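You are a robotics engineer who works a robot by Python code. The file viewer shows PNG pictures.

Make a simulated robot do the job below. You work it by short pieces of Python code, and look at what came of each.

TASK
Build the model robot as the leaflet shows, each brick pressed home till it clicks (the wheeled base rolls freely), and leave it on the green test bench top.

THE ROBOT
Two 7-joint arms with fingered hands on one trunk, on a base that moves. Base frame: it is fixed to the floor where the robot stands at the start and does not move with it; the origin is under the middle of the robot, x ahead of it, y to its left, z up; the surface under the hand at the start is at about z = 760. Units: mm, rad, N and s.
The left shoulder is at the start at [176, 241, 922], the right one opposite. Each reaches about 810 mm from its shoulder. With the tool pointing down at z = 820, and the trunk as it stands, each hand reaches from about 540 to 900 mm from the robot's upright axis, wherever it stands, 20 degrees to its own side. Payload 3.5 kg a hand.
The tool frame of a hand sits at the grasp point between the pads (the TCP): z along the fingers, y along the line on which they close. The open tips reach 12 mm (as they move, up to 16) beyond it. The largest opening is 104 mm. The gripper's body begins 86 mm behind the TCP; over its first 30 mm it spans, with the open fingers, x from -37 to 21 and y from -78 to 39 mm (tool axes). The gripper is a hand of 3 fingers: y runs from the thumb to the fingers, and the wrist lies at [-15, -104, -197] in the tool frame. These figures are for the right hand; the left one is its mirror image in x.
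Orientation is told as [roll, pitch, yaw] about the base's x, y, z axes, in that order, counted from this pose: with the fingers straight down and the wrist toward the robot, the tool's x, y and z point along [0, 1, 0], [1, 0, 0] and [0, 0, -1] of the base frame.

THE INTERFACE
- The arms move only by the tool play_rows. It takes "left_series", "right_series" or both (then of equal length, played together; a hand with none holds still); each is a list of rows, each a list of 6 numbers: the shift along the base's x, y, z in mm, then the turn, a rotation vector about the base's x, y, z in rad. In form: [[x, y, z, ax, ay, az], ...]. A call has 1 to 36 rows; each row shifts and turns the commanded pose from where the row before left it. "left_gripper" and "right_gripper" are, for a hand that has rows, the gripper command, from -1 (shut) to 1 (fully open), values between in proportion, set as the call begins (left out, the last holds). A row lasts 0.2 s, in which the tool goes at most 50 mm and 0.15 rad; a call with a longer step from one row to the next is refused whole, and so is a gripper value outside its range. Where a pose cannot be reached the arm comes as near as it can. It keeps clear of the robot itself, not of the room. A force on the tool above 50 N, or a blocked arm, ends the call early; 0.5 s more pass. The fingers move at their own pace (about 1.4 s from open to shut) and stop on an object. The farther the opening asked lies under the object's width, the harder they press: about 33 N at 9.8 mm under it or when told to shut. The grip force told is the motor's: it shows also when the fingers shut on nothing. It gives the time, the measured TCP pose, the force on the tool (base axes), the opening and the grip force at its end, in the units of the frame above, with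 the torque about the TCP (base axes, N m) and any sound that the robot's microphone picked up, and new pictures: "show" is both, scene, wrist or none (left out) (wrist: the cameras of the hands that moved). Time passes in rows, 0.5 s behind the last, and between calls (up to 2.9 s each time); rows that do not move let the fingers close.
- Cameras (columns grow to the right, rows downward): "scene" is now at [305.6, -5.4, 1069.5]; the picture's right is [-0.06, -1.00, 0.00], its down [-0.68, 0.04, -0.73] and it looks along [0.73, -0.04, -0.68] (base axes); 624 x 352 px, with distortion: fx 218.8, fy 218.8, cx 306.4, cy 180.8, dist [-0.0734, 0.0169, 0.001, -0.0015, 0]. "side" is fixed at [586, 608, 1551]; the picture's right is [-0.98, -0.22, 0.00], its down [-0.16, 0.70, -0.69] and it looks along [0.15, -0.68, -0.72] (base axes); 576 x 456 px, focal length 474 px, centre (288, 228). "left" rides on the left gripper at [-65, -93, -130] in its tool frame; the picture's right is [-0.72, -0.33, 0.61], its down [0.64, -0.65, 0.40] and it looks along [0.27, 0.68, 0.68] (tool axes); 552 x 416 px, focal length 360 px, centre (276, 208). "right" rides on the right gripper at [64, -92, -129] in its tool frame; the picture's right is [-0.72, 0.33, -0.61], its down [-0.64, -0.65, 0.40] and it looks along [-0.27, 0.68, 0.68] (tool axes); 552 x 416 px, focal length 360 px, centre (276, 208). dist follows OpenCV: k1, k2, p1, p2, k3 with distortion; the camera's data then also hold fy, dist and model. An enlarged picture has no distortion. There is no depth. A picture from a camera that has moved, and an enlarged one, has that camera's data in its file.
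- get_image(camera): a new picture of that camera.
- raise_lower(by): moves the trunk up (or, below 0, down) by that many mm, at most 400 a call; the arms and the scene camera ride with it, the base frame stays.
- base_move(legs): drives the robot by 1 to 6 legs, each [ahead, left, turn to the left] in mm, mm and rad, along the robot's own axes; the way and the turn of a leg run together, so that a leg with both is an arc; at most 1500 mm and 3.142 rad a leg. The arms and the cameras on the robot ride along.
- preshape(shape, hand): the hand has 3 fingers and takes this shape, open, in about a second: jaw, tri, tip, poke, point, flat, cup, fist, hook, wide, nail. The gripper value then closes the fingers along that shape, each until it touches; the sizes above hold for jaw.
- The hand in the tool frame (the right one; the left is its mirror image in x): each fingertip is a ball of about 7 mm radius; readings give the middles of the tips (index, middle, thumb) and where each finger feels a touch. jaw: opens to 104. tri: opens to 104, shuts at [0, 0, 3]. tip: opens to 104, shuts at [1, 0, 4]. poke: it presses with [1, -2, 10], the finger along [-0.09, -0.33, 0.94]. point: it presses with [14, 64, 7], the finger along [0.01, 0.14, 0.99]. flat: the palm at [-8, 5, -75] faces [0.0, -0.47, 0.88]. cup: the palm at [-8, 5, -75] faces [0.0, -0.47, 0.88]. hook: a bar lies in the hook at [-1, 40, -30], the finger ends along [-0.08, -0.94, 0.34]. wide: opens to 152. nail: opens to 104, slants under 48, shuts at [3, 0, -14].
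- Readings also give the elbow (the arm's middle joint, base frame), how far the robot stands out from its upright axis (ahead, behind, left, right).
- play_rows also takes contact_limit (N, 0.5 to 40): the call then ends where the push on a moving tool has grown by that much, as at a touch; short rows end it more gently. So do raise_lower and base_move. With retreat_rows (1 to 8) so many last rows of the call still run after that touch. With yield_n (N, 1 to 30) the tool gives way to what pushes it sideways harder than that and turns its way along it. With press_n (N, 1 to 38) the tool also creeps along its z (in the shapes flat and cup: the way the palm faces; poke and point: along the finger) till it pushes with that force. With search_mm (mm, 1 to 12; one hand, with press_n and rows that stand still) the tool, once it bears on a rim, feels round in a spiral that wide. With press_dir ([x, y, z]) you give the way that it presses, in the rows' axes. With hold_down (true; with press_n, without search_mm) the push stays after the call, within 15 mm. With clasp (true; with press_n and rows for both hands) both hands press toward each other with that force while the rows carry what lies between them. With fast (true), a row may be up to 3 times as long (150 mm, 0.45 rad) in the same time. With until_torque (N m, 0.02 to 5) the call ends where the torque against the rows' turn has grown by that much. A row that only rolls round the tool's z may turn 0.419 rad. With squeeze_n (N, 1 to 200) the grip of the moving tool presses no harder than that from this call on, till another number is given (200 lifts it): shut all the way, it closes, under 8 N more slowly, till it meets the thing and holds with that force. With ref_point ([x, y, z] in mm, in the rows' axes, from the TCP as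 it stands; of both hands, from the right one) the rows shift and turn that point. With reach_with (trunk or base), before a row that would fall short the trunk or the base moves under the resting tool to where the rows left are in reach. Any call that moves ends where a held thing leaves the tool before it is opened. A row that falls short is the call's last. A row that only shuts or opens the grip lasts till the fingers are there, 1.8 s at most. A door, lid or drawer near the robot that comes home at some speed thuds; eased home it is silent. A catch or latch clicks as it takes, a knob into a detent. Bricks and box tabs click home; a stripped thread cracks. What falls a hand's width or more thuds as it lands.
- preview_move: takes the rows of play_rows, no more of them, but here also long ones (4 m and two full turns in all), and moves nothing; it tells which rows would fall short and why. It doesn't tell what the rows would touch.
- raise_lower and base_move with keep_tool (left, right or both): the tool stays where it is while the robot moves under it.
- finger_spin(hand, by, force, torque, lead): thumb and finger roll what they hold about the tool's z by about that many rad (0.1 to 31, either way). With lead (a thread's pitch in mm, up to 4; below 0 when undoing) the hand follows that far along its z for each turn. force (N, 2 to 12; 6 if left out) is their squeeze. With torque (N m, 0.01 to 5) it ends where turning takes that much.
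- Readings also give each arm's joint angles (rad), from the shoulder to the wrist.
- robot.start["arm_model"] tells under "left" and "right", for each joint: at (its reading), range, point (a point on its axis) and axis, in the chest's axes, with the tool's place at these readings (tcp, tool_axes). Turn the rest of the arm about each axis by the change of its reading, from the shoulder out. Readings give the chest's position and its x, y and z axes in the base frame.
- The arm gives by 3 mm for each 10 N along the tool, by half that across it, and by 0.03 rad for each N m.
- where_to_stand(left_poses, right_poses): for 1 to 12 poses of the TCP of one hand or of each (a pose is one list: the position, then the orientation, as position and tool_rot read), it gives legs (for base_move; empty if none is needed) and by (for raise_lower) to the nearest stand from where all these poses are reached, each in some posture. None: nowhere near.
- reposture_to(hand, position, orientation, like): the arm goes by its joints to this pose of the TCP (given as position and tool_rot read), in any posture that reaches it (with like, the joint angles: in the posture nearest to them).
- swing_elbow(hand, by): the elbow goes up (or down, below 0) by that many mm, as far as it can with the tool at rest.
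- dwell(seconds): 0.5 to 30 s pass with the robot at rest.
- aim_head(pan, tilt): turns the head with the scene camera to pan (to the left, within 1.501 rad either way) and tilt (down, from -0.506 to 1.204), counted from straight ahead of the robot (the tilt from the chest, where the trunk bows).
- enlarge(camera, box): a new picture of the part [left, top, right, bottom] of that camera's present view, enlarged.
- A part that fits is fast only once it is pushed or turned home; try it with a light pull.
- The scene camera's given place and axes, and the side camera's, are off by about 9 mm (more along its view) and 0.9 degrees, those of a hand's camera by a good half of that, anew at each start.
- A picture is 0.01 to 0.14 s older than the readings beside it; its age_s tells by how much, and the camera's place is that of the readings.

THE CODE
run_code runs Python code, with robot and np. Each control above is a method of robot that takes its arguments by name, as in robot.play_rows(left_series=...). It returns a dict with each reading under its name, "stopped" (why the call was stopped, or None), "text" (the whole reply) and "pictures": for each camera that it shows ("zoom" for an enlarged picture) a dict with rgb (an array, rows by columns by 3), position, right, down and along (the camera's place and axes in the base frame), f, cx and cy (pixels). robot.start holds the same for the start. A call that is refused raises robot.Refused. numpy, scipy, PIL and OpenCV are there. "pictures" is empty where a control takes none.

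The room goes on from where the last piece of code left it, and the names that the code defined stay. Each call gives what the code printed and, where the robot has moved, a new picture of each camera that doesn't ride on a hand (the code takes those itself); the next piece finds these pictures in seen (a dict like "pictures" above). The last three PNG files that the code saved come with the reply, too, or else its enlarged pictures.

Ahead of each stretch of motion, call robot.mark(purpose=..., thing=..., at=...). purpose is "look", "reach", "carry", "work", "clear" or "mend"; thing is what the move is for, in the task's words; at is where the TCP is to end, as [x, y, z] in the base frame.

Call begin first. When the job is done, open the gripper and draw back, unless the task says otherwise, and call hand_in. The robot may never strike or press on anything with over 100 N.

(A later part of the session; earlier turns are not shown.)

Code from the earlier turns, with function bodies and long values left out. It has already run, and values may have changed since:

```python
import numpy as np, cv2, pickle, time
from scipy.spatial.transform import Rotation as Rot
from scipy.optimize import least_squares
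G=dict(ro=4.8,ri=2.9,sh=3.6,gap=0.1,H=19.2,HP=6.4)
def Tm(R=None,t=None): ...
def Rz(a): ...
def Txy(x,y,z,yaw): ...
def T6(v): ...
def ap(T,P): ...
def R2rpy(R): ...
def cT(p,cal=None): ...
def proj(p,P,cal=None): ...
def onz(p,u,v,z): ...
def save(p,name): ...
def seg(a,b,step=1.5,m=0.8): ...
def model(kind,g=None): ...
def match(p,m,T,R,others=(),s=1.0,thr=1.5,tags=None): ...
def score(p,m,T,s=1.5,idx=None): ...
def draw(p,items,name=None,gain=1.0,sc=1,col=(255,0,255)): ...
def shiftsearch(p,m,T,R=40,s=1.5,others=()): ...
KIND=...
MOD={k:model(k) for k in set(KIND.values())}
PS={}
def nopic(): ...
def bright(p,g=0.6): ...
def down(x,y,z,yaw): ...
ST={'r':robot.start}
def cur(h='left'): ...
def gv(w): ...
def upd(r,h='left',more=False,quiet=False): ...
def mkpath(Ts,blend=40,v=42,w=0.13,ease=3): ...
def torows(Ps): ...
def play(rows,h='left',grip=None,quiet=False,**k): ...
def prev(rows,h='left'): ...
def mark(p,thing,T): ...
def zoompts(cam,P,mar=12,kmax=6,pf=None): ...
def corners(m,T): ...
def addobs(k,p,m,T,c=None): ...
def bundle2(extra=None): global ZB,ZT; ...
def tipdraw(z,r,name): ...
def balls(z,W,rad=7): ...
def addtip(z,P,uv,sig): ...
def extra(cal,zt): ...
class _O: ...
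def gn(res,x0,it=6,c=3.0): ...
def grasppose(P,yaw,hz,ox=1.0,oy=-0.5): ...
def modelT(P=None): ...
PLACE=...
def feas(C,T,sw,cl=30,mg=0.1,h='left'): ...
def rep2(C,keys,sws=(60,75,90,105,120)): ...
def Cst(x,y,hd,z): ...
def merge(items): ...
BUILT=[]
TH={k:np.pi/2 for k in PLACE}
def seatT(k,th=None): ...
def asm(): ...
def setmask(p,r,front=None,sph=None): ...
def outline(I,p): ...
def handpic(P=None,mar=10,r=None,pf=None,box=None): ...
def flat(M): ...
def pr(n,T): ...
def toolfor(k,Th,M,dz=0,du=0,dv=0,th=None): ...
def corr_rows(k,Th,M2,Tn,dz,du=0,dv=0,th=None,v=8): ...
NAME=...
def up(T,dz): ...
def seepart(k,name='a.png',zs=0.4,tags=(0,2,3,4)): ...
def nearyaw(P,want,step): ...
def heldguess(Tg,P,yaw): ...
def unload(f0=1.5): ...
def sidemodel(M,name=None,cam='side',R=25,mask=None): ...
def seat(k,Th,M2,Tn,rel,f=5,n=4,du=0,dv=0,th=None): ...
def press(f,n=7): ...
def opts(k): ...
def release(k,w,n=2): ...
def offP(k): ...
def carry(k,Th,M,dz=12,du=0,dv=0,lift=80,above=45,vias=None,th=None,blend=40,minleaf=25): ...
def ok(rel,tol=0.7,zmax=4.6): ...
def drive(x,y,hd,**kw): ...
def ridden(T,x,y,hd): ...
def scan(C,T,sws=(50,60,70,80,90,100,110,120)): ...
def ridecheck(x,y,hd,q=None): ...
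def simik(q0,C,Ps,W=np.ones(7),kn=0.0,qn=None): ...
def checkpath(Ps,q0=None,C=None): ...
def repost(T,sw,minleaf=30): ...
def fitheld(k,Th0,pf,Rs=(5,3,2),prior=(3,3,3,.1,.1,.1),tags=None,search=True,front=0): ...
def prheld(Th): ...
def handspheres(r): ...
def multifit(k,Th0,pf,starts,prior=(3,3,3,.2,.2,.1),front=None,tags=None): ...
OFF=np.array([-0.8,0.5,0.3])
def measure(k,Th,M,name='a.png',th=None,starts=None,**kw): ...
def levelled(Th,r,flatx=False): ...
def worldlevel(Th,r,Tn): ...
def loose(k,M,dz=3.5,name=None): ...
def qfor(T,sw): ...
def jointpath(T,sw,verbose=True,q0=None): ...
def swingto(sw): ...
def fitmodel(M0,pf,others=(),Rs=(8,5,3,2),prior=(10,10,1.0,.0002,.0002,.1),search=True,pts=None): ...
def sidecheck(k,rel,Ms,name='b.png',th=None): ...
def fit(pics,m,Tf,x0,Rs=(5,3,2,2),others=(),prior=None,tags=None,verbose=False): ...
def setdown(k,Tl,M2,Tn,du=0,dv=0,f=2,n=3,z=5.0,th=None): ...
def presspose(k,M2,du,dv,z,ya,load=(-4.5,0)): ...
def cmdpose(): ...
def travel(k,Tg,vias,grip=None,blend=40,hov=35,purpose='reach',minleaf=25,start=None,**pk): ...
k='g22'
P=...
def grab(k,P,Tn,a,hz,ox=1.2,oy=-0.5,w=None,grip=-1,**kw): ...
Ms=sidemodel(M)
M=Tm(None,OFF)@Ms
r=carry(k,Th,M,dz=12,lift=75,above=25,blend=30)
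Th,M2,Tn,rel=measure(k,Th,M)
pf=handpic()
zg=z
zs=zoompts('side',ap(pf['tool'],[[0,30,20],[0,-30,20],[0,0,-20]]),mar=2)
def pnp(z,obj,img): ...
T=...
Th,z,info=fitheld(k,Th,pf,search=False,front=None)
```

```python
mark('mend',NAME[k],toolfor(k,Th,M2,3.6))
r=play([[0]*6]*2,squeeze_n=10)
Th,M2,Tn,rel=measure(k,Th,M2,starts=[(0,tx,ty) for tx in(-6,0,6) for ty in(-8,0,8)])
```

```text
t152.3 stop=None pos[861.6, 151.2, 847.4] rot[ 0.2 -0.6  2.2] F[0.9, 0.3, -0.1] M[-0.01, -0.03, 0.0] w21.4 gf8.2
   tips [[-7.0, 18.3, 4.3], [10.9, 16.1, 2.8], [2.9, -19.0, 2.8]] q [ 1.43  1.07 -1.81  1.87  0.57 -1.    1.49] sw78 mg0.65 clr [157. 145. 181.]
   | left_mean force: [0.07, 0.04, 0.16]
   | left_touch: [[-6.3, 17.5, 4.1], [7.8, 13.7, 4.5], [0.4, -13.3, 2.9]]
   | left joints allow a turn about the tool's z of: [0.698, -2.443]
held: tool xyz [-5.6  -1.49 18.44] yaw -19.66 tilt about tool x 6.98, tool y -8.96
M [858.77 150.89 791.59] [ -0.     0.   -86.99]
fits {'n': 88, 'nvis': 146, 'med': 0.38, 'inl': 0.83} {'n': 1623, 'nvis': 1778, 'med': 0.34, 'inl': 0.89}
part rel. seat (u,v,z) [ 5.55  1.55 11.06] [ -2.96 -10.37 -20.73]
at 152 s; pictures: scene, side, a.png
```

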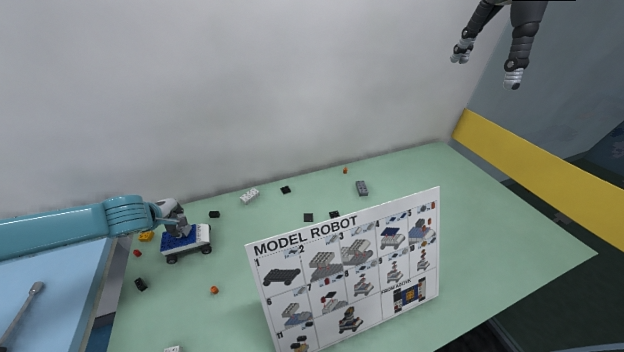

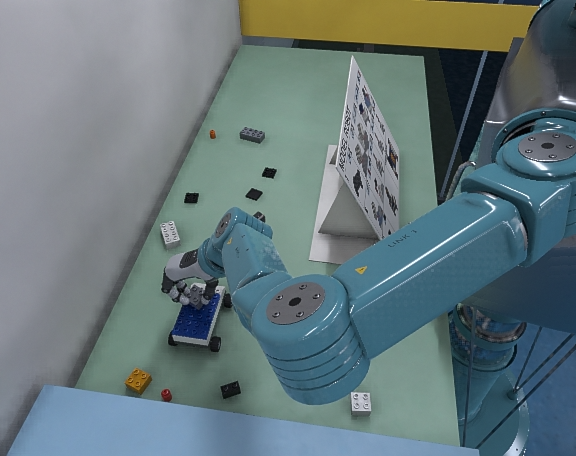

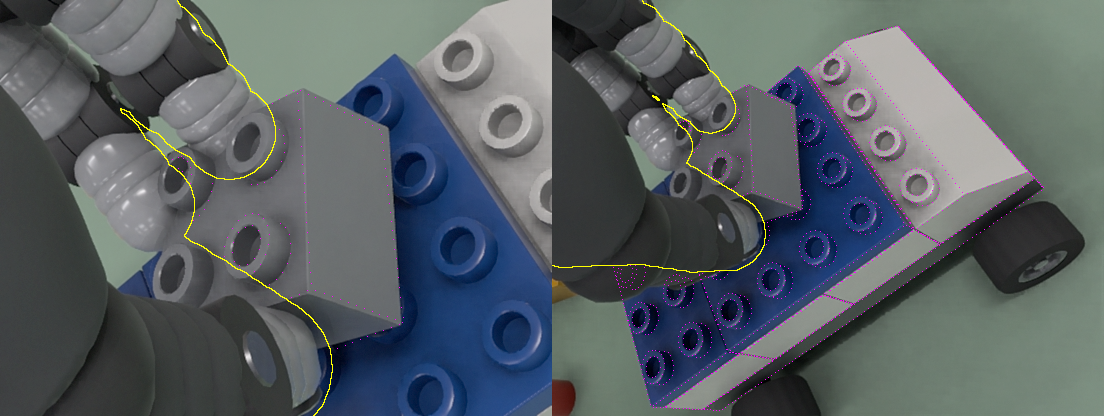

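```python
Th,M2,Tn,rel=measure(k,Th,M2,front=0,search=False,name=None)
Tg=toolfor(k,Th,M2,10.5); print(np.degrees(R2rpy(Tg[:3,:3])).round(1))
Ps=mkpath([Tn,Tg],w=0.09,v=10,ease=2); print(checkpath(Ps),len(Ps)); rows=torows(Ps); print(prev(rows))
print('lowest corner on the way',min((corners(MOD['22'],T@Th)[::2,2]-M2[2,3]-25.6).min() for T in Ps).round(1))
r=play(rows)
Th,M2,Tn,rel=measure(k,Th,M2,front=0)
print('tips in part frame',ap(np.linalg.inv(Th),np.array(r['left_fingertips'])).round(1))
```

```text
held: tool xyz [-6.49 -1.25 18.1 ] yaw -23.33 tilt about tool x 6.76, tool y -9.18
M [858.77 150.9  791.59] [ -0.     0.   -86.99]
fits {'n': 185, 'nvis': 224, 'med': 0.3, 'inl': 0.89} {'n': 1621, 'nvis': 1770, 'med': 0.34, 'inl': 0.89}
part rel. seat (u,v,z) [ 6.45  1.78 11.4 ] [ -1.99 -10.65 -24.47]
[ 9.2 -6.8 26.3]
min leaf 113 wall 146 blue 177 joint margin 0.47; end [112.5, 156.1, 176.6, 0.5, 81.9] maxdq 0.10 8
every row is in reach
lowest corner on the way 7.9
t154.1 stop=None pos[857.0, 152.1, 847.3] rot[ 9.  -6.6 26.4] F[-0.1, 0.2, -0.4] M[0.01, -0.02, -0.01] w25.0 gf6.8
   tips [[-5.4, 18.2, 3.3], [11.1, 16.7, 3.1], [0.2, -19.7, 2.4]] q [ 1.4   0.85 -1.8   1.82  0.54 -1.54  1.86] sw82 mg0.47 clr [113. 156. 177.]
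   | left_touch: [[-6.5, 16.6, 4.2], [6.8, 15.2, 2.9], [-1.7, -14.5, 2.6]]
   | left joints allow a turn about the tool's z of: [1.396, -1.745]
held: tool xyz [-7.76 -0.5  18.06] yaw -22.37 tilt about tool x 5.82, tool y -9.05
M [859.16 149.6  791.92] [-1.000e-02  0.000e+00 -8.666e+01]
fits {'n': 122, 'nvis': 223, 'med': 0.56, 'inl': 0.74} {'n': 1462, 'nvis': 1614, 'med': 0.41, 'inl': 0.89}
part rel. seat (u,v,z) [ 1.3   1.21 10.69] [0.81 0.18 0.74]
tips in part frame [[ 15.8   6.5  16.8]
 [  8.   20.9  19.4]
 [-21.3  -2.9  14.7]]
at 154 s; pictures: scene, side, a.png
```

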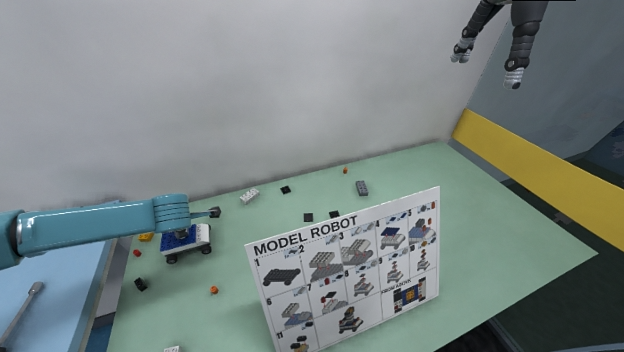

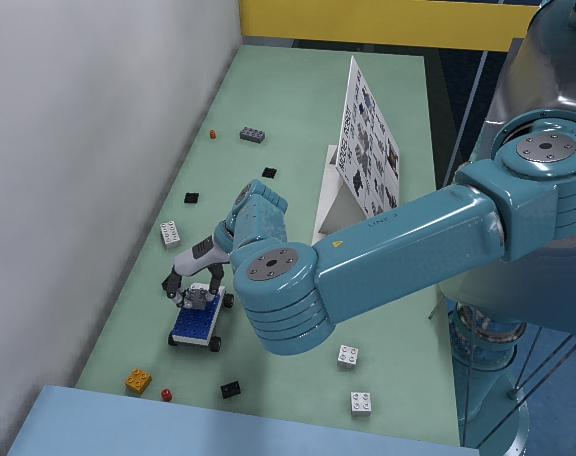

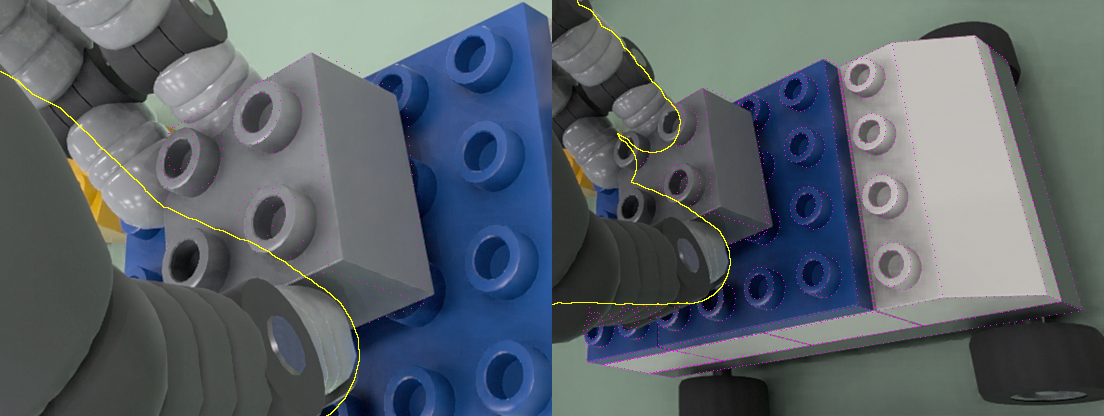

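```python
def randfit(k,Th0,pf,n=24,ang=6,front=0,seed=0,extra=(),dz=1.0,prior=(3,3,3,.2,.2,.2)):
    rng=np.random.default_rng(seed); m=MOD[KIND[k]]; z=handpic(corners(m,pf['tool']@Th0),mar=14,pf=pf); setmask(z,ST['r'],front=front); res=[]
    piv=ap(Th0,[0,0,m['h']*0.8])
    for i in range(n):
        Rr=Rot.from_rotvec(np.radians(rng.uniform(-ang,ang,3))*(i>0)).as_matrix(); T1=Tm(Rr,piv-Rr@piv+[0,0,rng.uniform(-dz,dz)*(i>0)])@Th0
        T=z['tool']@T1; d,s=shiftsearch(z,m,T,R=30); c=ap(T,[0,0,m['h']]); T[:3,3]+=onz(z,*(proj(z,c)+d),c[2])-c; T1=np.linalg.inv(z['tool'])@T
        x,info=fit([z],m,lambda v:z['tool']@T1@T6(v),np.zeros(6),Rs=(8,5,3,2),prior=prior); T2=T1@T6(x); res.append((score(z,m,z['tool']@T2,s=1.0),T2,info))
    res.sort(key=lambda t:-t[0]); return res[0][1],z,res[0][2]
pf=handpic(); Th,z,info=randfit(k,Th,pf); prheld(Th); print(info)
Th,M2,Tn,rel=measure(k,Th,M2,front=0,search=False,Rs=(2,))
print('tips in part frame',ap(np.linalg.inv(Th),np.array(r['left_fingertips'])).round(1))
sidecheck(k,rel,Ms)
```

```text
held: tool xyz [-7.21 -0.42 18.24] yaw -17.25 tilt about tool x 3.90, tool y -6.97
{'n': 216, 'nvis': 228, 'med': 0.3263970217667509, 'inl': 0.9120370370370371}
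held: tool xyz [-7.23 -0.46 18.18] yaw -17.23 tilt about tool x 3.91, tool y -6.96
M [859.15 149.59 791.93] [-1.000e-02  0.000e+00 -8.665e+01]
fits {'n': 213, 'nvis': 229, 'med': 0.27, 'inl': 0.92} {'n': 1463, 'nvis': 1619, 'med': 0.4, 'inl': 0.9}
part rel. seat (u,v,z) [ 0.77  1.05 10.64] [2.04 2.66 6.11]
tips in part frame [[ 16.8   5.2  16.2]
 [ 10.4  20.4  18.3]
 [-21.   -0.8  15.2]]
side says move (u,v) [-0.2   0.06] yaw -0.15 {'n': 293, 'nvis': 334, 'med': 0.27, 'inl': 0.94}
at 154 s; pictures: a.png, b.png
```

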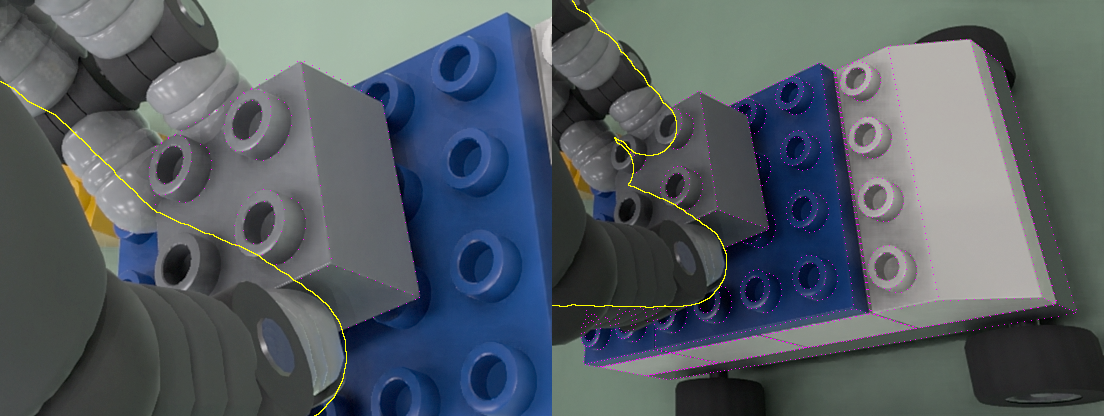

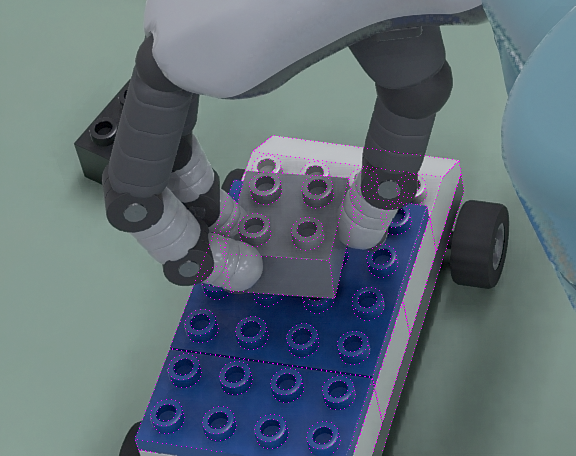

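```python
Tg=toolfor(k,Th,M2,5.8); r=play(torows(mkpath([Tn,Tg],w=0.07,v=3,ease=1)))
pf=handpic(); Th,z,info=randfit(k,Th,pf,n=8,ang=3)
Th,M2,Tn,rel=measure(k,Th,M2,front=0,search=False,Rs=(2,))
```

```text
t154.9 stop=None pos[856.1, 154.1, 841.5] rot[ 7.1 -4.  20.7] F[0.2, 0.6, -0.3] M[-0.01, -0.02, 0.0] w25.0 gf6.9
   tips [[-5.4, 18.2, 3.3], [11.1, 16.7, 3.1], [-1.1, -19.8, 3.3]] q [ 1.4   0.91 -1.8   1.85  0.53 -1.4   1.77] sw81 mg0.60 clr [129. 154. 174.]
   | left_touch: [[-5.9, 16.6, 3.9], [6.7, 16.0, 2.8], [-1.0, -14.5, 3.3]]
   | left joints allow a turn about the tool's z of: [1.047, -1.92]
held: tool xyz [-7.12 -0.47 18.24] yaw -16.96 tilt about tool x 3.98, tool y -6.65
M [859.03 150.06 791.66] [ -0.    0.  -86.9]
fits {'n': 213, 'nvis': 222, 'med': 0.26, 'inl': 0.92} {'n': 1412, 'nvis': 1581, 'med': 0.42, 'inl': 0.89}
part rel. seat (u,v,z) [ 0.29 -0.9   6.27] [-0.08  0.4   0.62]
at 155 s; pictures: scene, side, a.png
```

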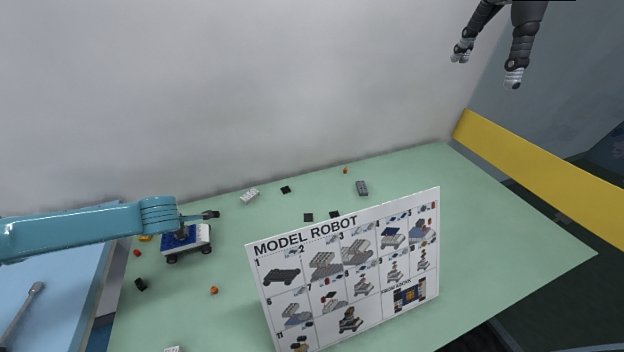

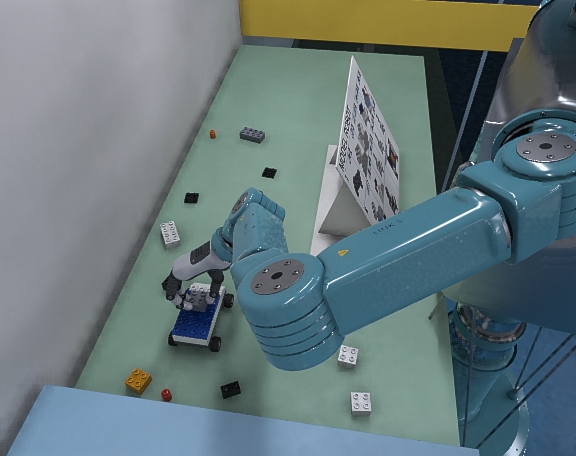

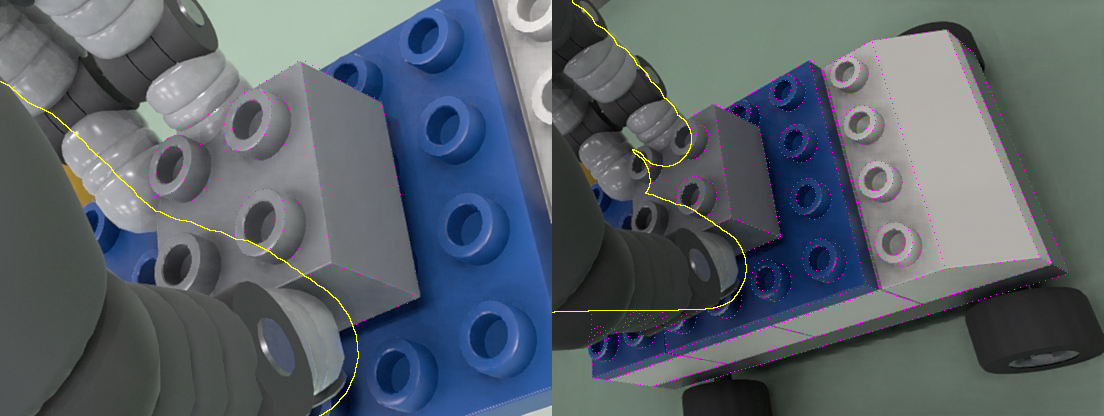

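```python
r=setdown(k,Th,M2,Tn,dv=-0.2,f=3,n=3,z=5.5)
pf=handpic(); Th,z,info=randfit(k,Th,pf,n=6,ang=3)
Th,M2,Tn,rel=measure(k,Th,M2,front=0,search=False,Rs=(2,))
```

```text
t156.2 stop=None pos[858.0, 154.7, 839.6] rot[ 6.6 -3.7 19.8] F[-1.4, -0.6, 2.6] M[0.01, -0.01, 0.04] w25.5 gf10.0
   tips [[-5.4, 18.2, 3.3], [11.1, 16.7, 3.1], [0.5, -20.3, 2.0]] q [ 1.39  0.92 -1.8   1.84  0.52 -1.38  1.76] sw81 mg0.63 clr [133. 152. 173.]
   | left_mean force: [-1.32, -0.11, 2.92]
   | left_touch: [[-6.1, 17.0, 3.6], [7.8, 16.4, 3.0], [-1.9, -15.5, 2.5]]
   | left joints allow a turn about the tool's z of: [1.047, -1.92]
held: tool xyz [-6.77 -0.84 17.76] yaw -16.71 tilt about tool x 4.32, tool y -6.62
M [858.81 150.25 791.83] [ -0.   0. -87.]
fits {'n': 218, 'nvis': 228, 'med': 0.32, 'inl': 0.91} {'n': 1409, 'nvis': 1570, 'med': 0.43, 'inl': 0.88}
part rel. seat (u,v,z) [ 0.17 -0.19  3.65] [-0.55 -0.24  0.13]
at 156 s; pictures: scene, side, a.png
```

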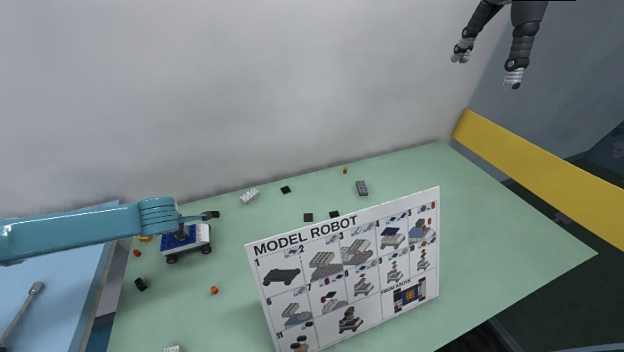

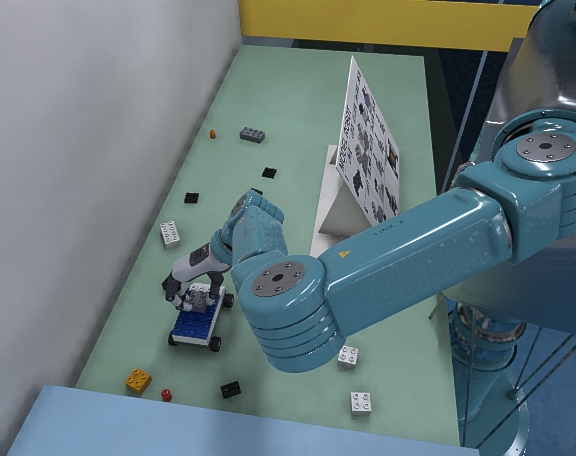

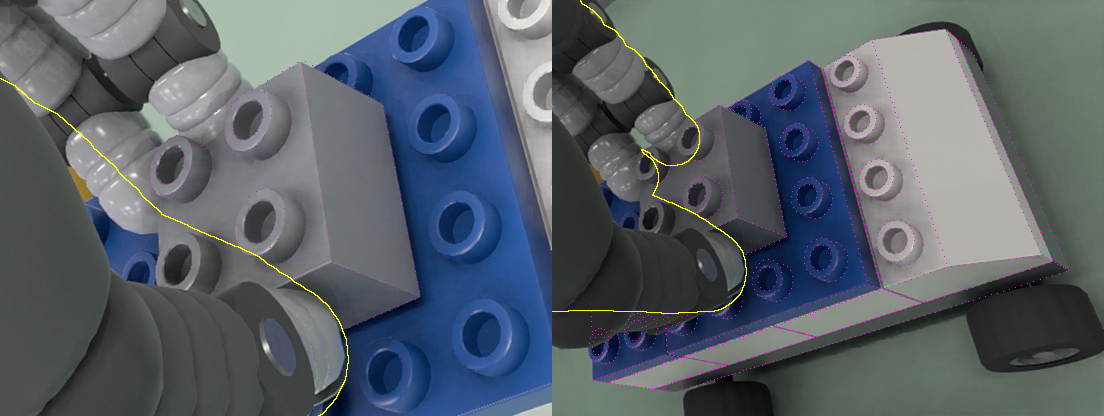

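```python
mark('work',NAME[k],toolfor(k,Th,M2,0))
r=play([[0]*6]*7,press_n=18,press_dir=[0,0,-1],squeeze_n=14)
pf=handpic(); Th,z,info=randfit(k,Th,pf,n=12,ang=5,dz=2)
Th,M2,Tn,rel=measure(k,Th,M2,front=0,search=False,Rs=(2,))
```

```text
t157.9 stop=None pos[857.3, 153.7, 834.8] rot[ 6.2 -4.2 19.8] F[-2.4, 0.4, 16.3] M[-0.02, 0.08, 0.06] w23.3 gf13.4
   tips [[-6.1, 17.2, 4.8], [10.8, 16.4, 2.8], [1.5, -19.9, 2.5]] q [ 1.38  0.91 -1.79  1.83  0.5  -1.37  1.78] sw80 mg0.64 clr [132. 152. 172.]
   | left_mean force: [-3.28, -0.24, 13.02]
   | left_touch: [[-5.1, 15.6, 3.6], [7.5, 13.9, 5.9], [0.3, -17.5, 5.3]]
   | left joints allow a turn about the tool's z of: [1.047, -2.269]
held: tool xyz [-6.8  -1.05 15.47] yaw -16.95 tilt about tool x 4.62, tool y -7.01
M [859.49 148.48 792.86] [ -0.   0. -87.]
fits {'n': 221, 'nvis': 228, 'med': 0.29, 'inl': 0.93} {'n': 1379, 'nvis': 1552, 'med': 0.41, 'inl': 0.86}
part rel. seat (u,v,z) [ 0.15 -0.14  0.6 ] [-0.18 -0.89 -0.13]
at 158 s; pictures: scene, side, a.png
```

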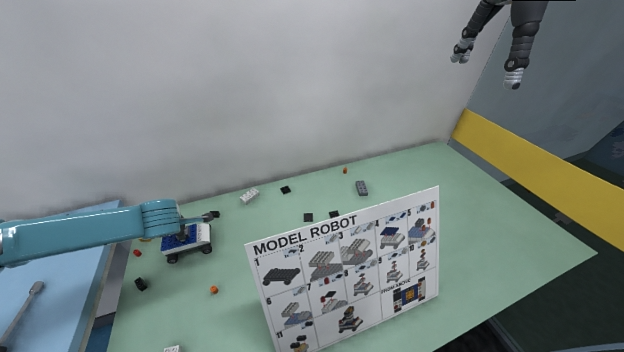

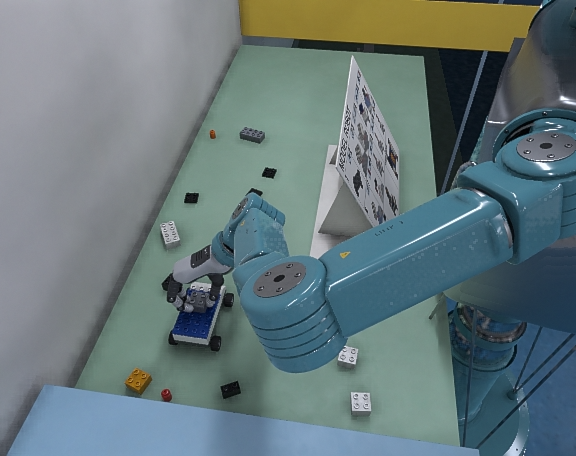

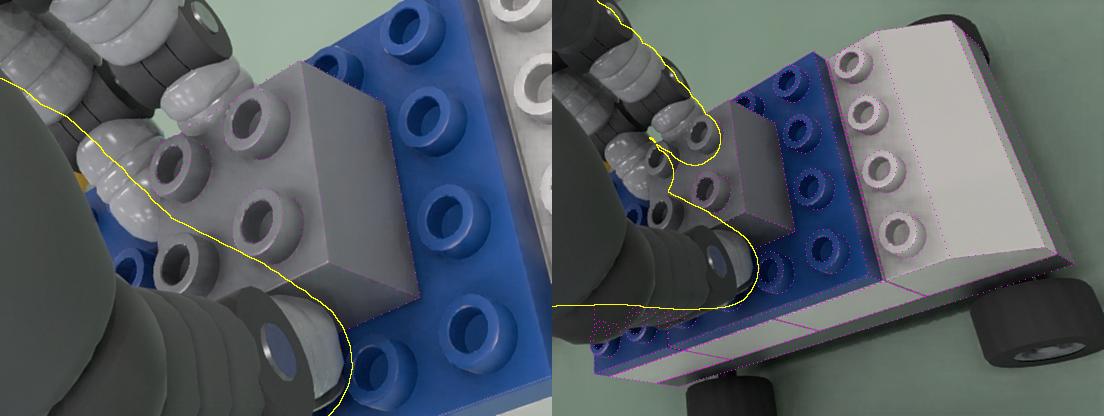

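```python
r=play([[0]*6]*5,press_n=24,press_dir=[0,0,-1],squeeze_n=18)
pf=handpic(); Th,z,info=randfit(k,Th,pf,n=8,ang=3,dz=1)
Th,M2,Tn,rel=measure(k,Th,M2,front=0,search=False,Rs=(2,))
```

```text
t159.3 stop=None pos[856.8, 151.8, 833.3] rot[ 6.4 -4.  20.1] F[-5.7, -0.9, 23.2] M[-0.03, 0.28, 0.16] w23.1 gf17.4
   tips [[-6.1, 17.2, 4.8], [11.9, 14.7, 2.9], [2.2, -19.5, 1.3]] q [ 1.37  0.91 -1.79  1.82  0.51 -1.37  1.78] sw81 mg0.64 clr [132. 152. 172.]
   | left_mean force: [-4.89, -0.24, 22.61]
   | left_touch: [[-5.8, 16.1, 4.2], [8.3, 14.2, 4.9], [3.2, -17.6, 5.3]]
   | left joints allow a turn about the tool's z of: [1.047, -2.269]
   | heard: click
held: tool xyz [-5.86 -0.51 15.23] yaw -17.42 tilt about tool x 4.28, tool y -5.89
M [858.6  148.99 791.57] [ -0.     0.   -86.99]
fits {'n': 218, 'nvis': 230, 'med': 0.3, 'inl': 0.93} {'n': 1391, 'nvis': 1556, 'med': 0.42, 'inl': 0.87}
part rel. seat (u,v,z) [ 0.09 -0.13  0.34] [-0.35  0.29 -0.28]
at 159 s; pictures: scene, side, a.png
```

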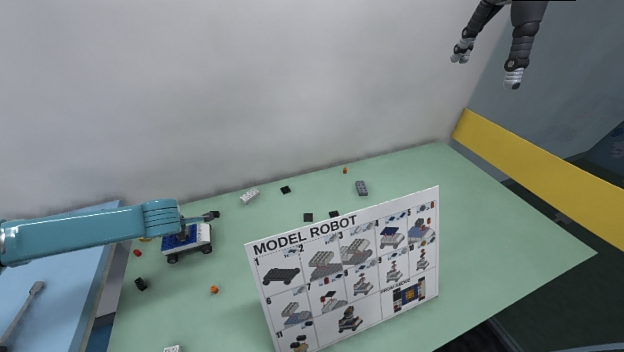

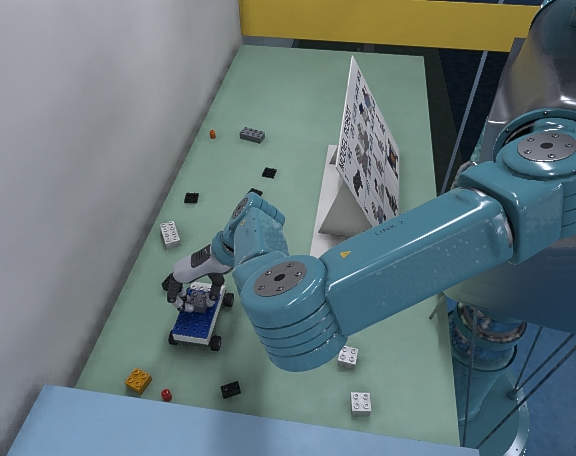

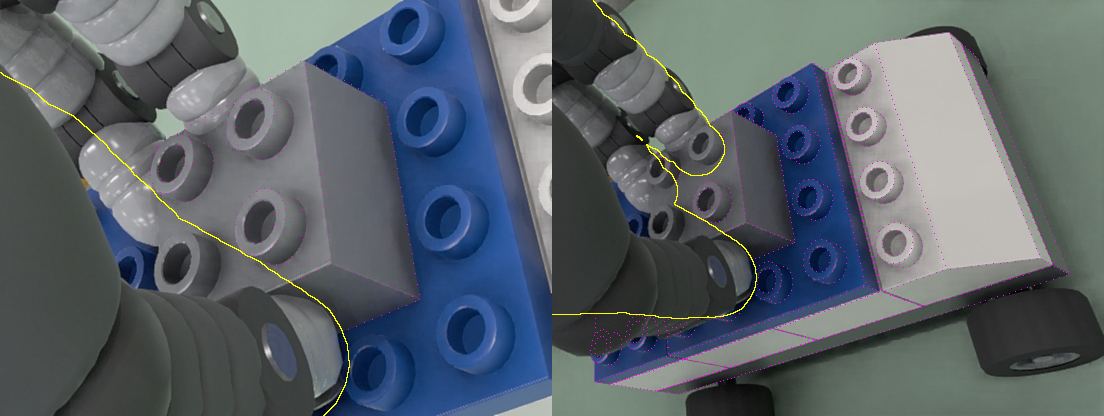

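```python
BUILT.append(k); M=flat(M2)
mark('clear',NAME[k],up(cur(),45)); r=unload(1.0)
r=play([[0,0,1.5,0,0,0],[0,0,1,0,0,0],[0]*6],grip=gv(58),squeeze_n=200)
pf=handpic(); z=handpic(box=[190,160,390,400]); save(bright(z,0.8),'a.png')
```

```text
t160.2 stop=None pos[857.4, 154.9, 834.7] rot[ 6.5 -3.8 19.9] F[-0.4, -0.5, -1.8] M[0.04, -0.03, -0.01] w22.2 gf12.0
   tips [[-6.8, 17.7, 4.4], [11.5, 14.5, 3.1], [1.3, -18.6, 2.2]] q [ 1.38  0.92 -1.78  1.84  0.51 -1.37  1.77] sw81 mg0.63 clr [135. 151. 170.]
   | left_touch: [[-6.2, 17.2, 4.3], [7.8, 14.1, 3.9], [-0.6, -13.9, 2.8]]
   | left joints allow a turn about the tool's z of: [1.047, -1.92]
t161.3 stop=None pos[857.6, 155.0, 837.7] rot[ 6.5 -3.9 19.8] F[-0.1, 0.5, -0.2] M[0.0, 0.0, 0.03] w47.4 gf0.1
   tips [[-6.0, 33.6, 3.4], [10.8, 32.3, 3.7], [-0.6, -33.2, 3.1]] q [ 1.38  0.92 -1.78  1.84  0.52 -1.38  1.76] sw81 mg0.63 clr [135. 152. 171.]
   | left joints allow a turn about the tool's z of: [1.047, -1.92]
at 161 s; pictures: scene, side, a.png
```

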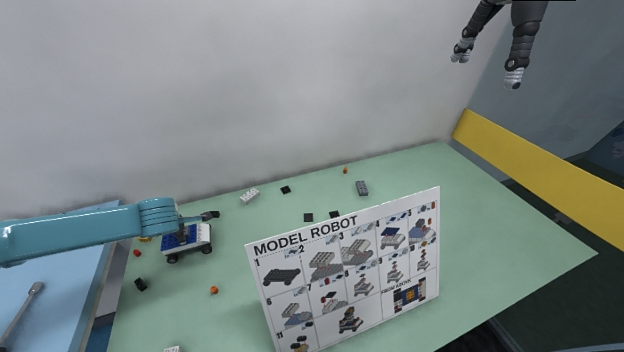

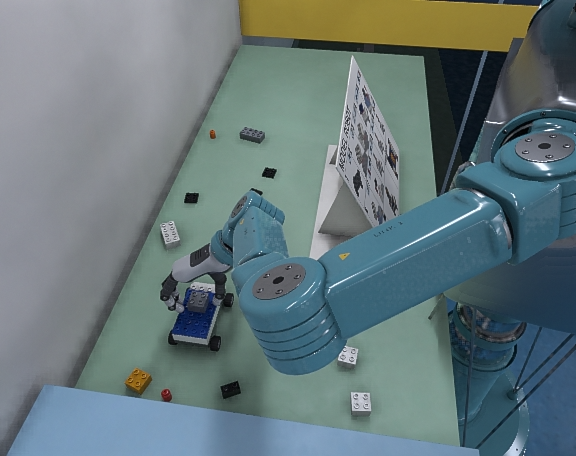

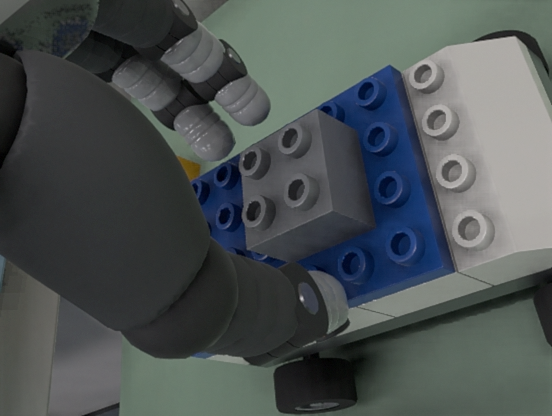

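```python
k='o1'; a=np.radians(-22); Tg=grasppose(offP(k),a,18.5,ox=-0.8)
V=up(cur(),38); V[:3,:3]=down(0,0,0,np.radians(12))[:3,:3]
r=travel(k,Tg,[V,up(Tg,75)],hov=36,blend=30)
if r:
    r=upd(robot.preshape(shape='tip',hand='left'))
    P,Tn=seepart(k)
```

```text
min leaf 77 wall 149 blue 173 joint margin 0.13; end [77.5, 312.6, 187.4, 0.2, 78.6] maxdq 0.12
t163.7 stop=None pos[699.5, 76.4, 812.1] rot[  0.1   0.  -21.9] F[0.8, 0.4, 0.5] M[-0.02, 0.0, 0.01] w56.1 gf0.0
   tips [[-6.1, 36.1, 3.6], [11.8, 36.2, 4.5], [0.1, -36.8, 2.8]] q [ 1.24  1.09 -1.93  2.3   0.16 -1.07  1.55] sw79 mg0.21 clr [ 74. 313. 186.]
   | left joints allow a turn about the tool's z of: [0.873, -1.745]
t164.6 stop=None pos[698.4, 75.8, 812.2] rot[  0.1   0.  -21.8] F[0.3, 0.3, -0.1] M[0.02, -0.03, -0.01] w93.7 gf0.1
   tips [[0.1, 56.1, 2.7], [9.7, -4.6, -45.5], [-0.6, -58.3, 1.9]] q [ 1.24  1.09 -1.93  2.3   0.16 -1.07  1.55] sw79 mg0.21 clr [ 75. 312. 186.]
o1 seen [698.3  77.2 759.2] d [-1.  -0.1  0. ] dyaw 5.4 {'n': 118, 'nvis': 126, 'med': 0.42, 'inl': 0.86}
at 166 s; pictures: scene, side, a.png
```

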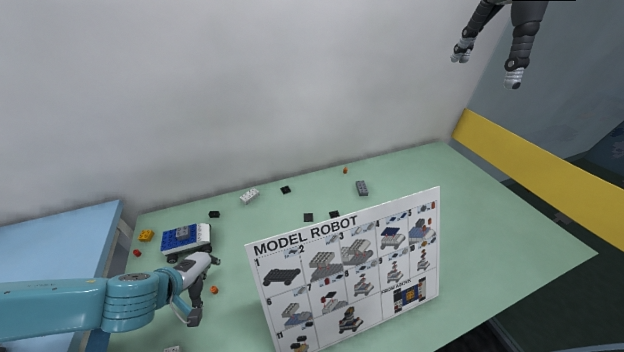

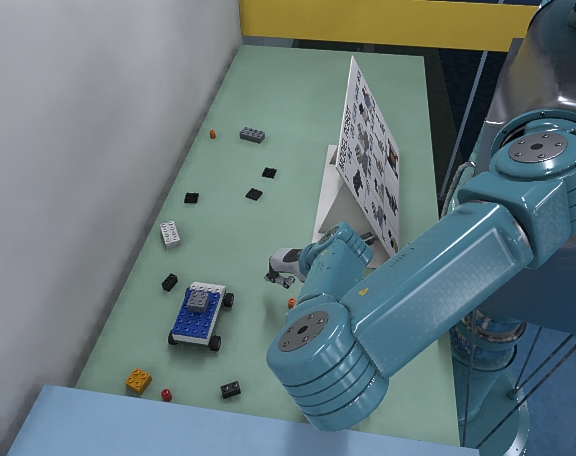

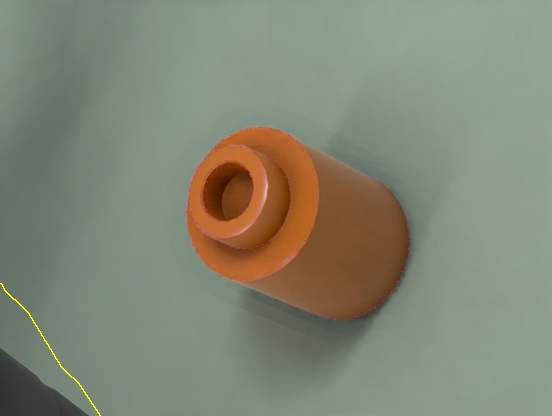

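```python
RB=model('round')
def setround(T,cam):
    """round brick's model with the outline as seen from cam"""
    o=ap(np.linalg.inv(T),cam); d=np.hypot(o[0],o[1]); a0=np.arctan2(o[1],o[0]); da=np.arccos(G['rr']/d); m=dict(RB); Ps=[RB['P']];Ds=[RB['D']];tg=[RB['tag']]
    for s in(-1,1):
        x,y=(G['rr']+0.02)*np.cos(a0+s*da),(G['rr']+0.02)*np.sin(a0+s*da); p,dd=seg((x,y,0.6),(x,y,19.2),step=0.7); Ps.append(p);Ds.append(dd);tg.append(np.zeros(len(p),int))
    m['P']=np.vstack(Ps);m['D']=np.vstack(Ds);m['tag']=np.concatenate(tg); return m
def useround(T): MOD['round']=setround(T,cT(handpic())[:3,3])
P[3]=a; Tg=grasppose(P,a,18.3,ox=-0.8,oy=-0.7)
mark('reach',NAME[k],Tg)
r=play(torows(mkpath([Tn,Tg],v=12,ease=2)),grip=gv(27))
PS[k][3]=a; useround(Txy(*P)); P,Tn=seepart(k); P[3]=a
print('brick in tool',ap(np.linalg.inv(Tn),P[:3]).round(2))
```

```text
t168.3 stop=None pos[699.0, 77.7, 778.1] rot[  0.1   0.  -21.9] F[0.1, 0.4, -0.3] M[0.0, 0.01, -0.01] w31.5 gf4.9
   tips [[-0.6, 22.9, 3.6], [8.0, -3.4, -46.7], [-0.1, -23.4, 3.0]] q [ 1.16  1.05 -1.93  2.2   0.07 -1.02  1.59] sw77 mg0.31 clr [ 78. 313. 162.]
   | left joints allow a turn about the tool's z of: [0.873, -1.745]
o1 seen [700.2  77.  759.2] d [ 0.9 -0.3  0. ] dyaw -26.2 {'n': 95, 'nvis': 125, 'med': 0.56, 'inl': 0.8}
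brick in tool [-0.68  0.88 18.99]
at 168 s; pictures: scene, side, a.png
```

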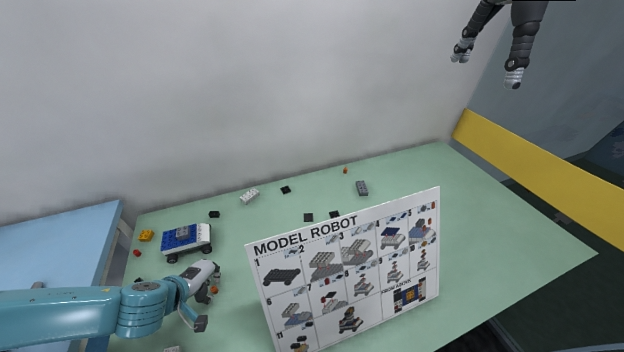

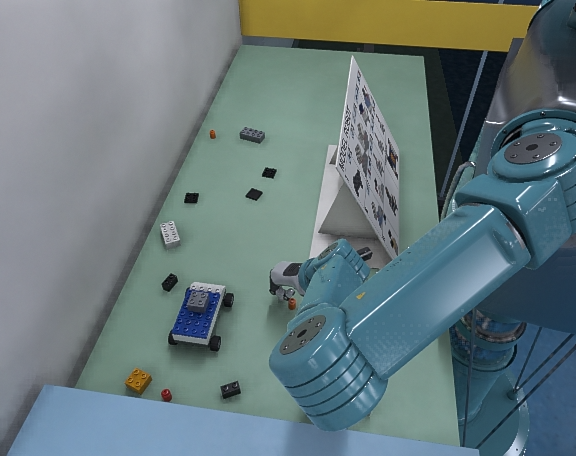

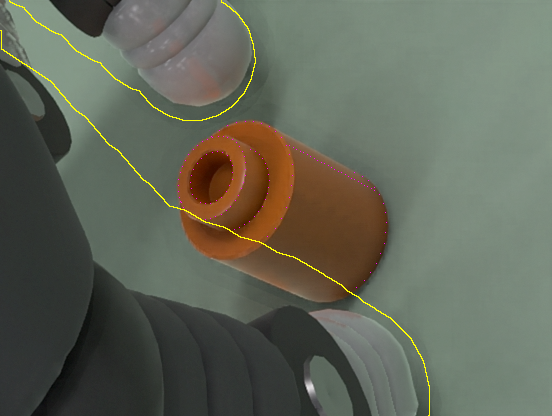

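```python
def fitround(T0,pf,tilt=0.2,zs=1.0,search=True,name=None,mask=False):
    z=handpic(corners(RB,T0),mar=8,pf=pf); cam=cT(z)[:3,3]
    if mask: setmask(z,ST['r'],front=0)
    T=T0.copy(); m=setround(T,cam)
    if search:
        d,s=shiftsearch(z,m,T,R=40); c=ap(T,[0,0,19]); T[:3,3]+=onz(z,*(proj(z,c)+d),c[2])-c
    for Rs in ((10,6),(4,3),(2,2)):
        m=setround(T,cam); Tp=T@Tm(None,[0,0,14]); Tq=Tm(None,[0,0,-14])
        x,info=fit([z],m,lambda v:Tp@T6(np.r_[v,0])@Tq,np.zeros(5),Rs=Rs,prior=[5,5,zs,tilt,tilt]); T=Tp@T6(np.r_[x,0])@Tq
    MOD['round']=m
    if name: draw(z,[(m,T)],name,gain=0.8)
    return T,z,info
pf=handpic(); T,z,info=fitround(Txy(*P),pf,tilt=1e-4,name='a.png'); print(info); pr('round',T); print('in tool',ap(np.linalg.inv(pf['tool']),T[:3,3]).round(2))
```

```text
{'n': 182, 'nvis': 193, 'med': 0.35764580782319366, 'inl': 0.8956043956043956}
round [698.08  76.64 761.57] [  0.   0. -22.]
in tool [-1.79 -0.95 16.6 ]
at 168 s; pictures: a.png
```

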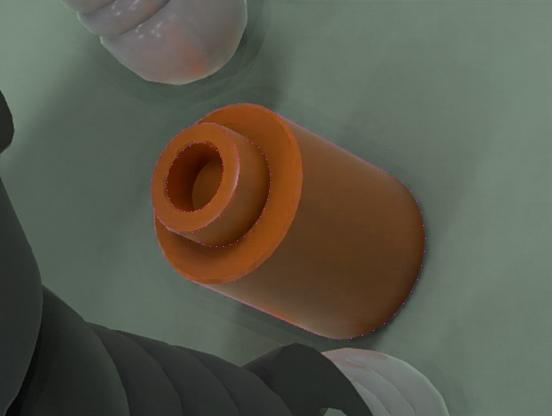

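```python
GR=dict(G)
def calround(z,T,keys=('rr','ro','ri','sh','H')):
    g=dict(GR)
    for R in (5,3,2):
        m=model('round',g); c=match(z,m,T,R)
        def f(x):
            gg=dict(g)
            for q,d in zip(keys,x[2:]): gg[q]+=d
            return np.r_[((proj(z,ap(Tm(None,[x[0],x[1],0])@T,model('round',gg)['P'][c['idx']]))-c['q'])*c['n']).sum(1)*c['w'],x[2:]*0.5]
        o=least_squares(f,np.zeros(2+len(keys)),loss='cauchy',f_scale=0.7); T=Tm(None,[o.x[0],o.x[1],0])@T
        for q,d in zip(keys,o.x[2:]): g[q]+=d
    print({q:round(g[q],2) for q in keys},'med',np.median(np.abs(o.fun)).round(2),ap(np.linalg.inv(z['tool']),T[:3,3]).round(2)); return g
o_,d_=cT(z)[:3,3],None; c=ap(T,[0,0,14]); dirv=(c-o_)/np.linalg.norm(c-o_)
for zz in (759.2,759.8,760.5):
    T1=Tm(None,dirv*(zz-T[2,3])/dirv[2])@T; g=calround(z,T1)
# depth from the neighbouring bricks in the same view
for kk in ('w24d','k12a'):
    try: seepart(kk,name=None,zs=20)
    except Exception as e: print(kk,'not seen')
nopic()
```

```text
{'rr': np.float64(7.84), 'ro': np.float64(4.63), 'ri': np.float64(2.95), 'sh': np.float64(4.4), 'H': np.float64(19.31)} med 0.25 [-0.78  0.65 18.97]
{'rr': np.float64(7.81), 'ro': np.float64(4.61), 'ri': np.float64(2.94), 'sh': np.float64(4.38), 'H': np.float64(19.24)} med 0.26 [-1.04  0.27 18.37]
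{'rr': np.float64(7.77), 'ro': np.float64(4.58), 'ri': np.float64(2.93), 'sh': np.float64(4.36), 'H': np.float64(19.16)} med 0.24 [-1.34 -0.2  17.67]
w24d seen [1007.6  -47.9  760.1] d [-0.6 -0.3  0.9] dyaw -0.0 {'n': 459, 'nvis': 466, 'med': 0.44, 'inl': 0.96}
<string>:157: RuntimeWarning: invalid value encountered in scalar divide
k12a not seen
at 168 s; pictures: z.png
```

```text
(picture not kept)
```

```python
G['rr']=7.8; GR=dict(G); GR.update(ro=4.6,ri=2.94,sh=4.37,H=19.22); RB=model('round',GR)
T,z,info=fitround(Tm(None,[0,0,0])@T,pf,tilt=1e-4); print('in tool',ap(np.linalg.inv(pf['tool']),T[:3,3]).round(2),info)
Ms=sidemodel(M); M=Tm(None,OFF)@Ms
r=play([[0]*6],grip=-1,squeeze_n=6)
Th=np.linalg.inv(pf['tool'])@T
pf=handpic(); T,z,info=fitround(pf['tool']@Th,pf,name='a.png'); Th=np.linalg.inv(pf['tool'])@T; prheld(Th); print(info)
```

```text
in tool [-1.23 -0.1  17.86] {'n': 186, 'nvis': 193, 'med': 0.2649375182475852, 'inl': 0.9247311827956989}
side M [861.53 148.82 791.3 ] [  0.     0.   -87.15]
{'n': 2312, 'nvis': 2415, 'med': 0.46, 'inl': 0.89}
t169.8 stop=None pos[699.1, 77.8, 778.3] rot[  0.1   0.  -21.8] F[0.4, -0.7, 0.7] M[0.0, 0.0, 0.01] w9.1 gf5.5
   tips [[-0.9, 10.0, 4.0], [9.1, -4.2, -50.8], [0.4, -15.9, 3.7]] q [ 1.16  1.05 -1.93  2.2   0.07 -1.02  1.59] sw77 mg0.31 clr [ 78. 313. 162.]
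   | left_mean force: [-0.18, 0.04, 0.19]
   | left_touch: [[-1.2, 5.6, 3.6], -, [0.4, -10.2, 3.6]]
   | left joints allow a turn about the tool's z of: [0.873, -1.745]
held: tool xyz [-1.26 -2.17 18.1 ] yaw -0.12 tilt about tool x 0.29, tool y 0.17
{'n': 138, 'nvis': 193, 'med': 0.24565257982868935, 'inl': 0.9347826086956522}
at 170 s; pictures: scene, side, a.png
```

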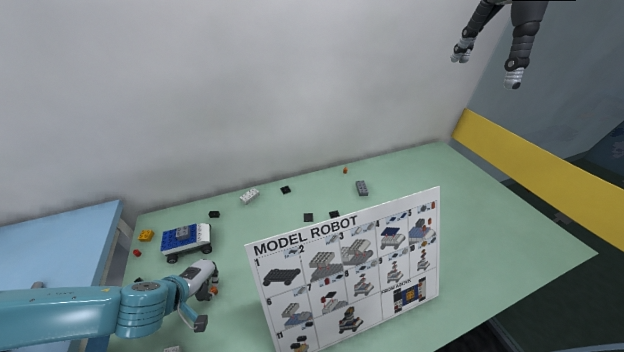

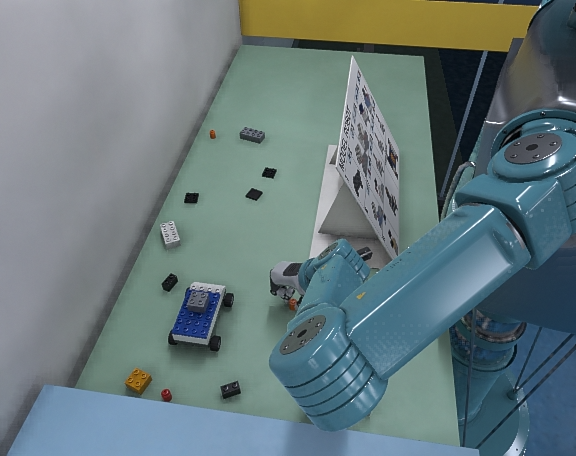

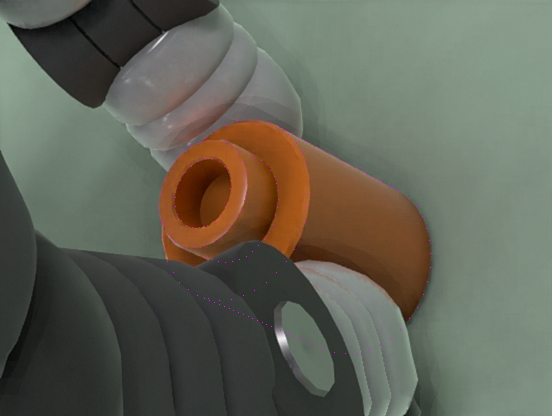

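```python
def measr(k,Th,M,name='a.png',**kw):
    pf=handpic(); T,z1,i1=fitround(pf['tool']@Th,pf,**kw); Th=np.linalg.inv(pf['tool'])@T; prheld(Th); held=(MOD['round'],T); MOD['round']=RB
    M2,z2,i2=fitmodel(M,pf,[held]); pr('M',M2)
    print('fits',{a:round(b,2) for a,b in i1.items()},{a:round(b,2) for a,b in i2.items()})
    rel=np.linalg.inv(M2@Tm(None,PLACE[k]))@T; rel[:3,:3]=rel[:3,:3]@Rz(-TH[k]); pr('part rel. seat (u,v,z)',rel)
    if name: save(np.hstack([draw(z1,[held],gain=0.8),outline(draw(z2,[(asm(),M2),held],gain=0.8),z2)]),name)
    return Th,M2,pf['tool'],rel
MOD['round']=RB
r=carry(k,Th,M,dz=12,du=2.5,lift=72,above=22,blend=28)
Th,M2,Tn,rel=measr(k,Th,M)
```

```text
min leaf 70 wall 167 blue 171 joint margin 0.14; end [117.8, 167.5, 216.4, 0.6, 81.4] maxdq 0.13
t171.8 stop=None pos[840.1, 107.3, 839.7] rot[-0.2 -0.1  2.4] F[-0.1, -0.2, 0.0] M[-0.01, 0.01, 0.02] w8.7 gf6.4
   tips [[-0.9, 10.1, 4.8], [8.9, -2.5, -56.5], [0.4, -15.9, 3.7]] q [ 1.38  0.98 -1.78  1.92  0.52 -1.11  1.59] sw81 mg0.59 clr [118. 168. 216.]
   | left_touch: [[-0.8, 6.8, 3.4], -, [0.1, -10.1, 2.9]]
   | left joints allow a turn about the tool's z of: [0.873, -2.094]
held: tool xyz [-1.21 -2.41 18.19] yaw -0.12 tilt about tool x 1.00, tool y 0.39
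M [859.85 148.81 792.51] [ -0.    -0.   -87.18]
fits {'n': 138, 'nvis': 193, 'med': 0.26, 'inl': 0.91} {'n': 1119, 'nvis': 1255, 'med': 0.38, 'inl': 0.89}
part rel. seat (u,v,z) [ 1.    0.03 10.1 ] [-0.93  0.15 -0.46]
at 172 s; pictures: scene, side, a.png
```

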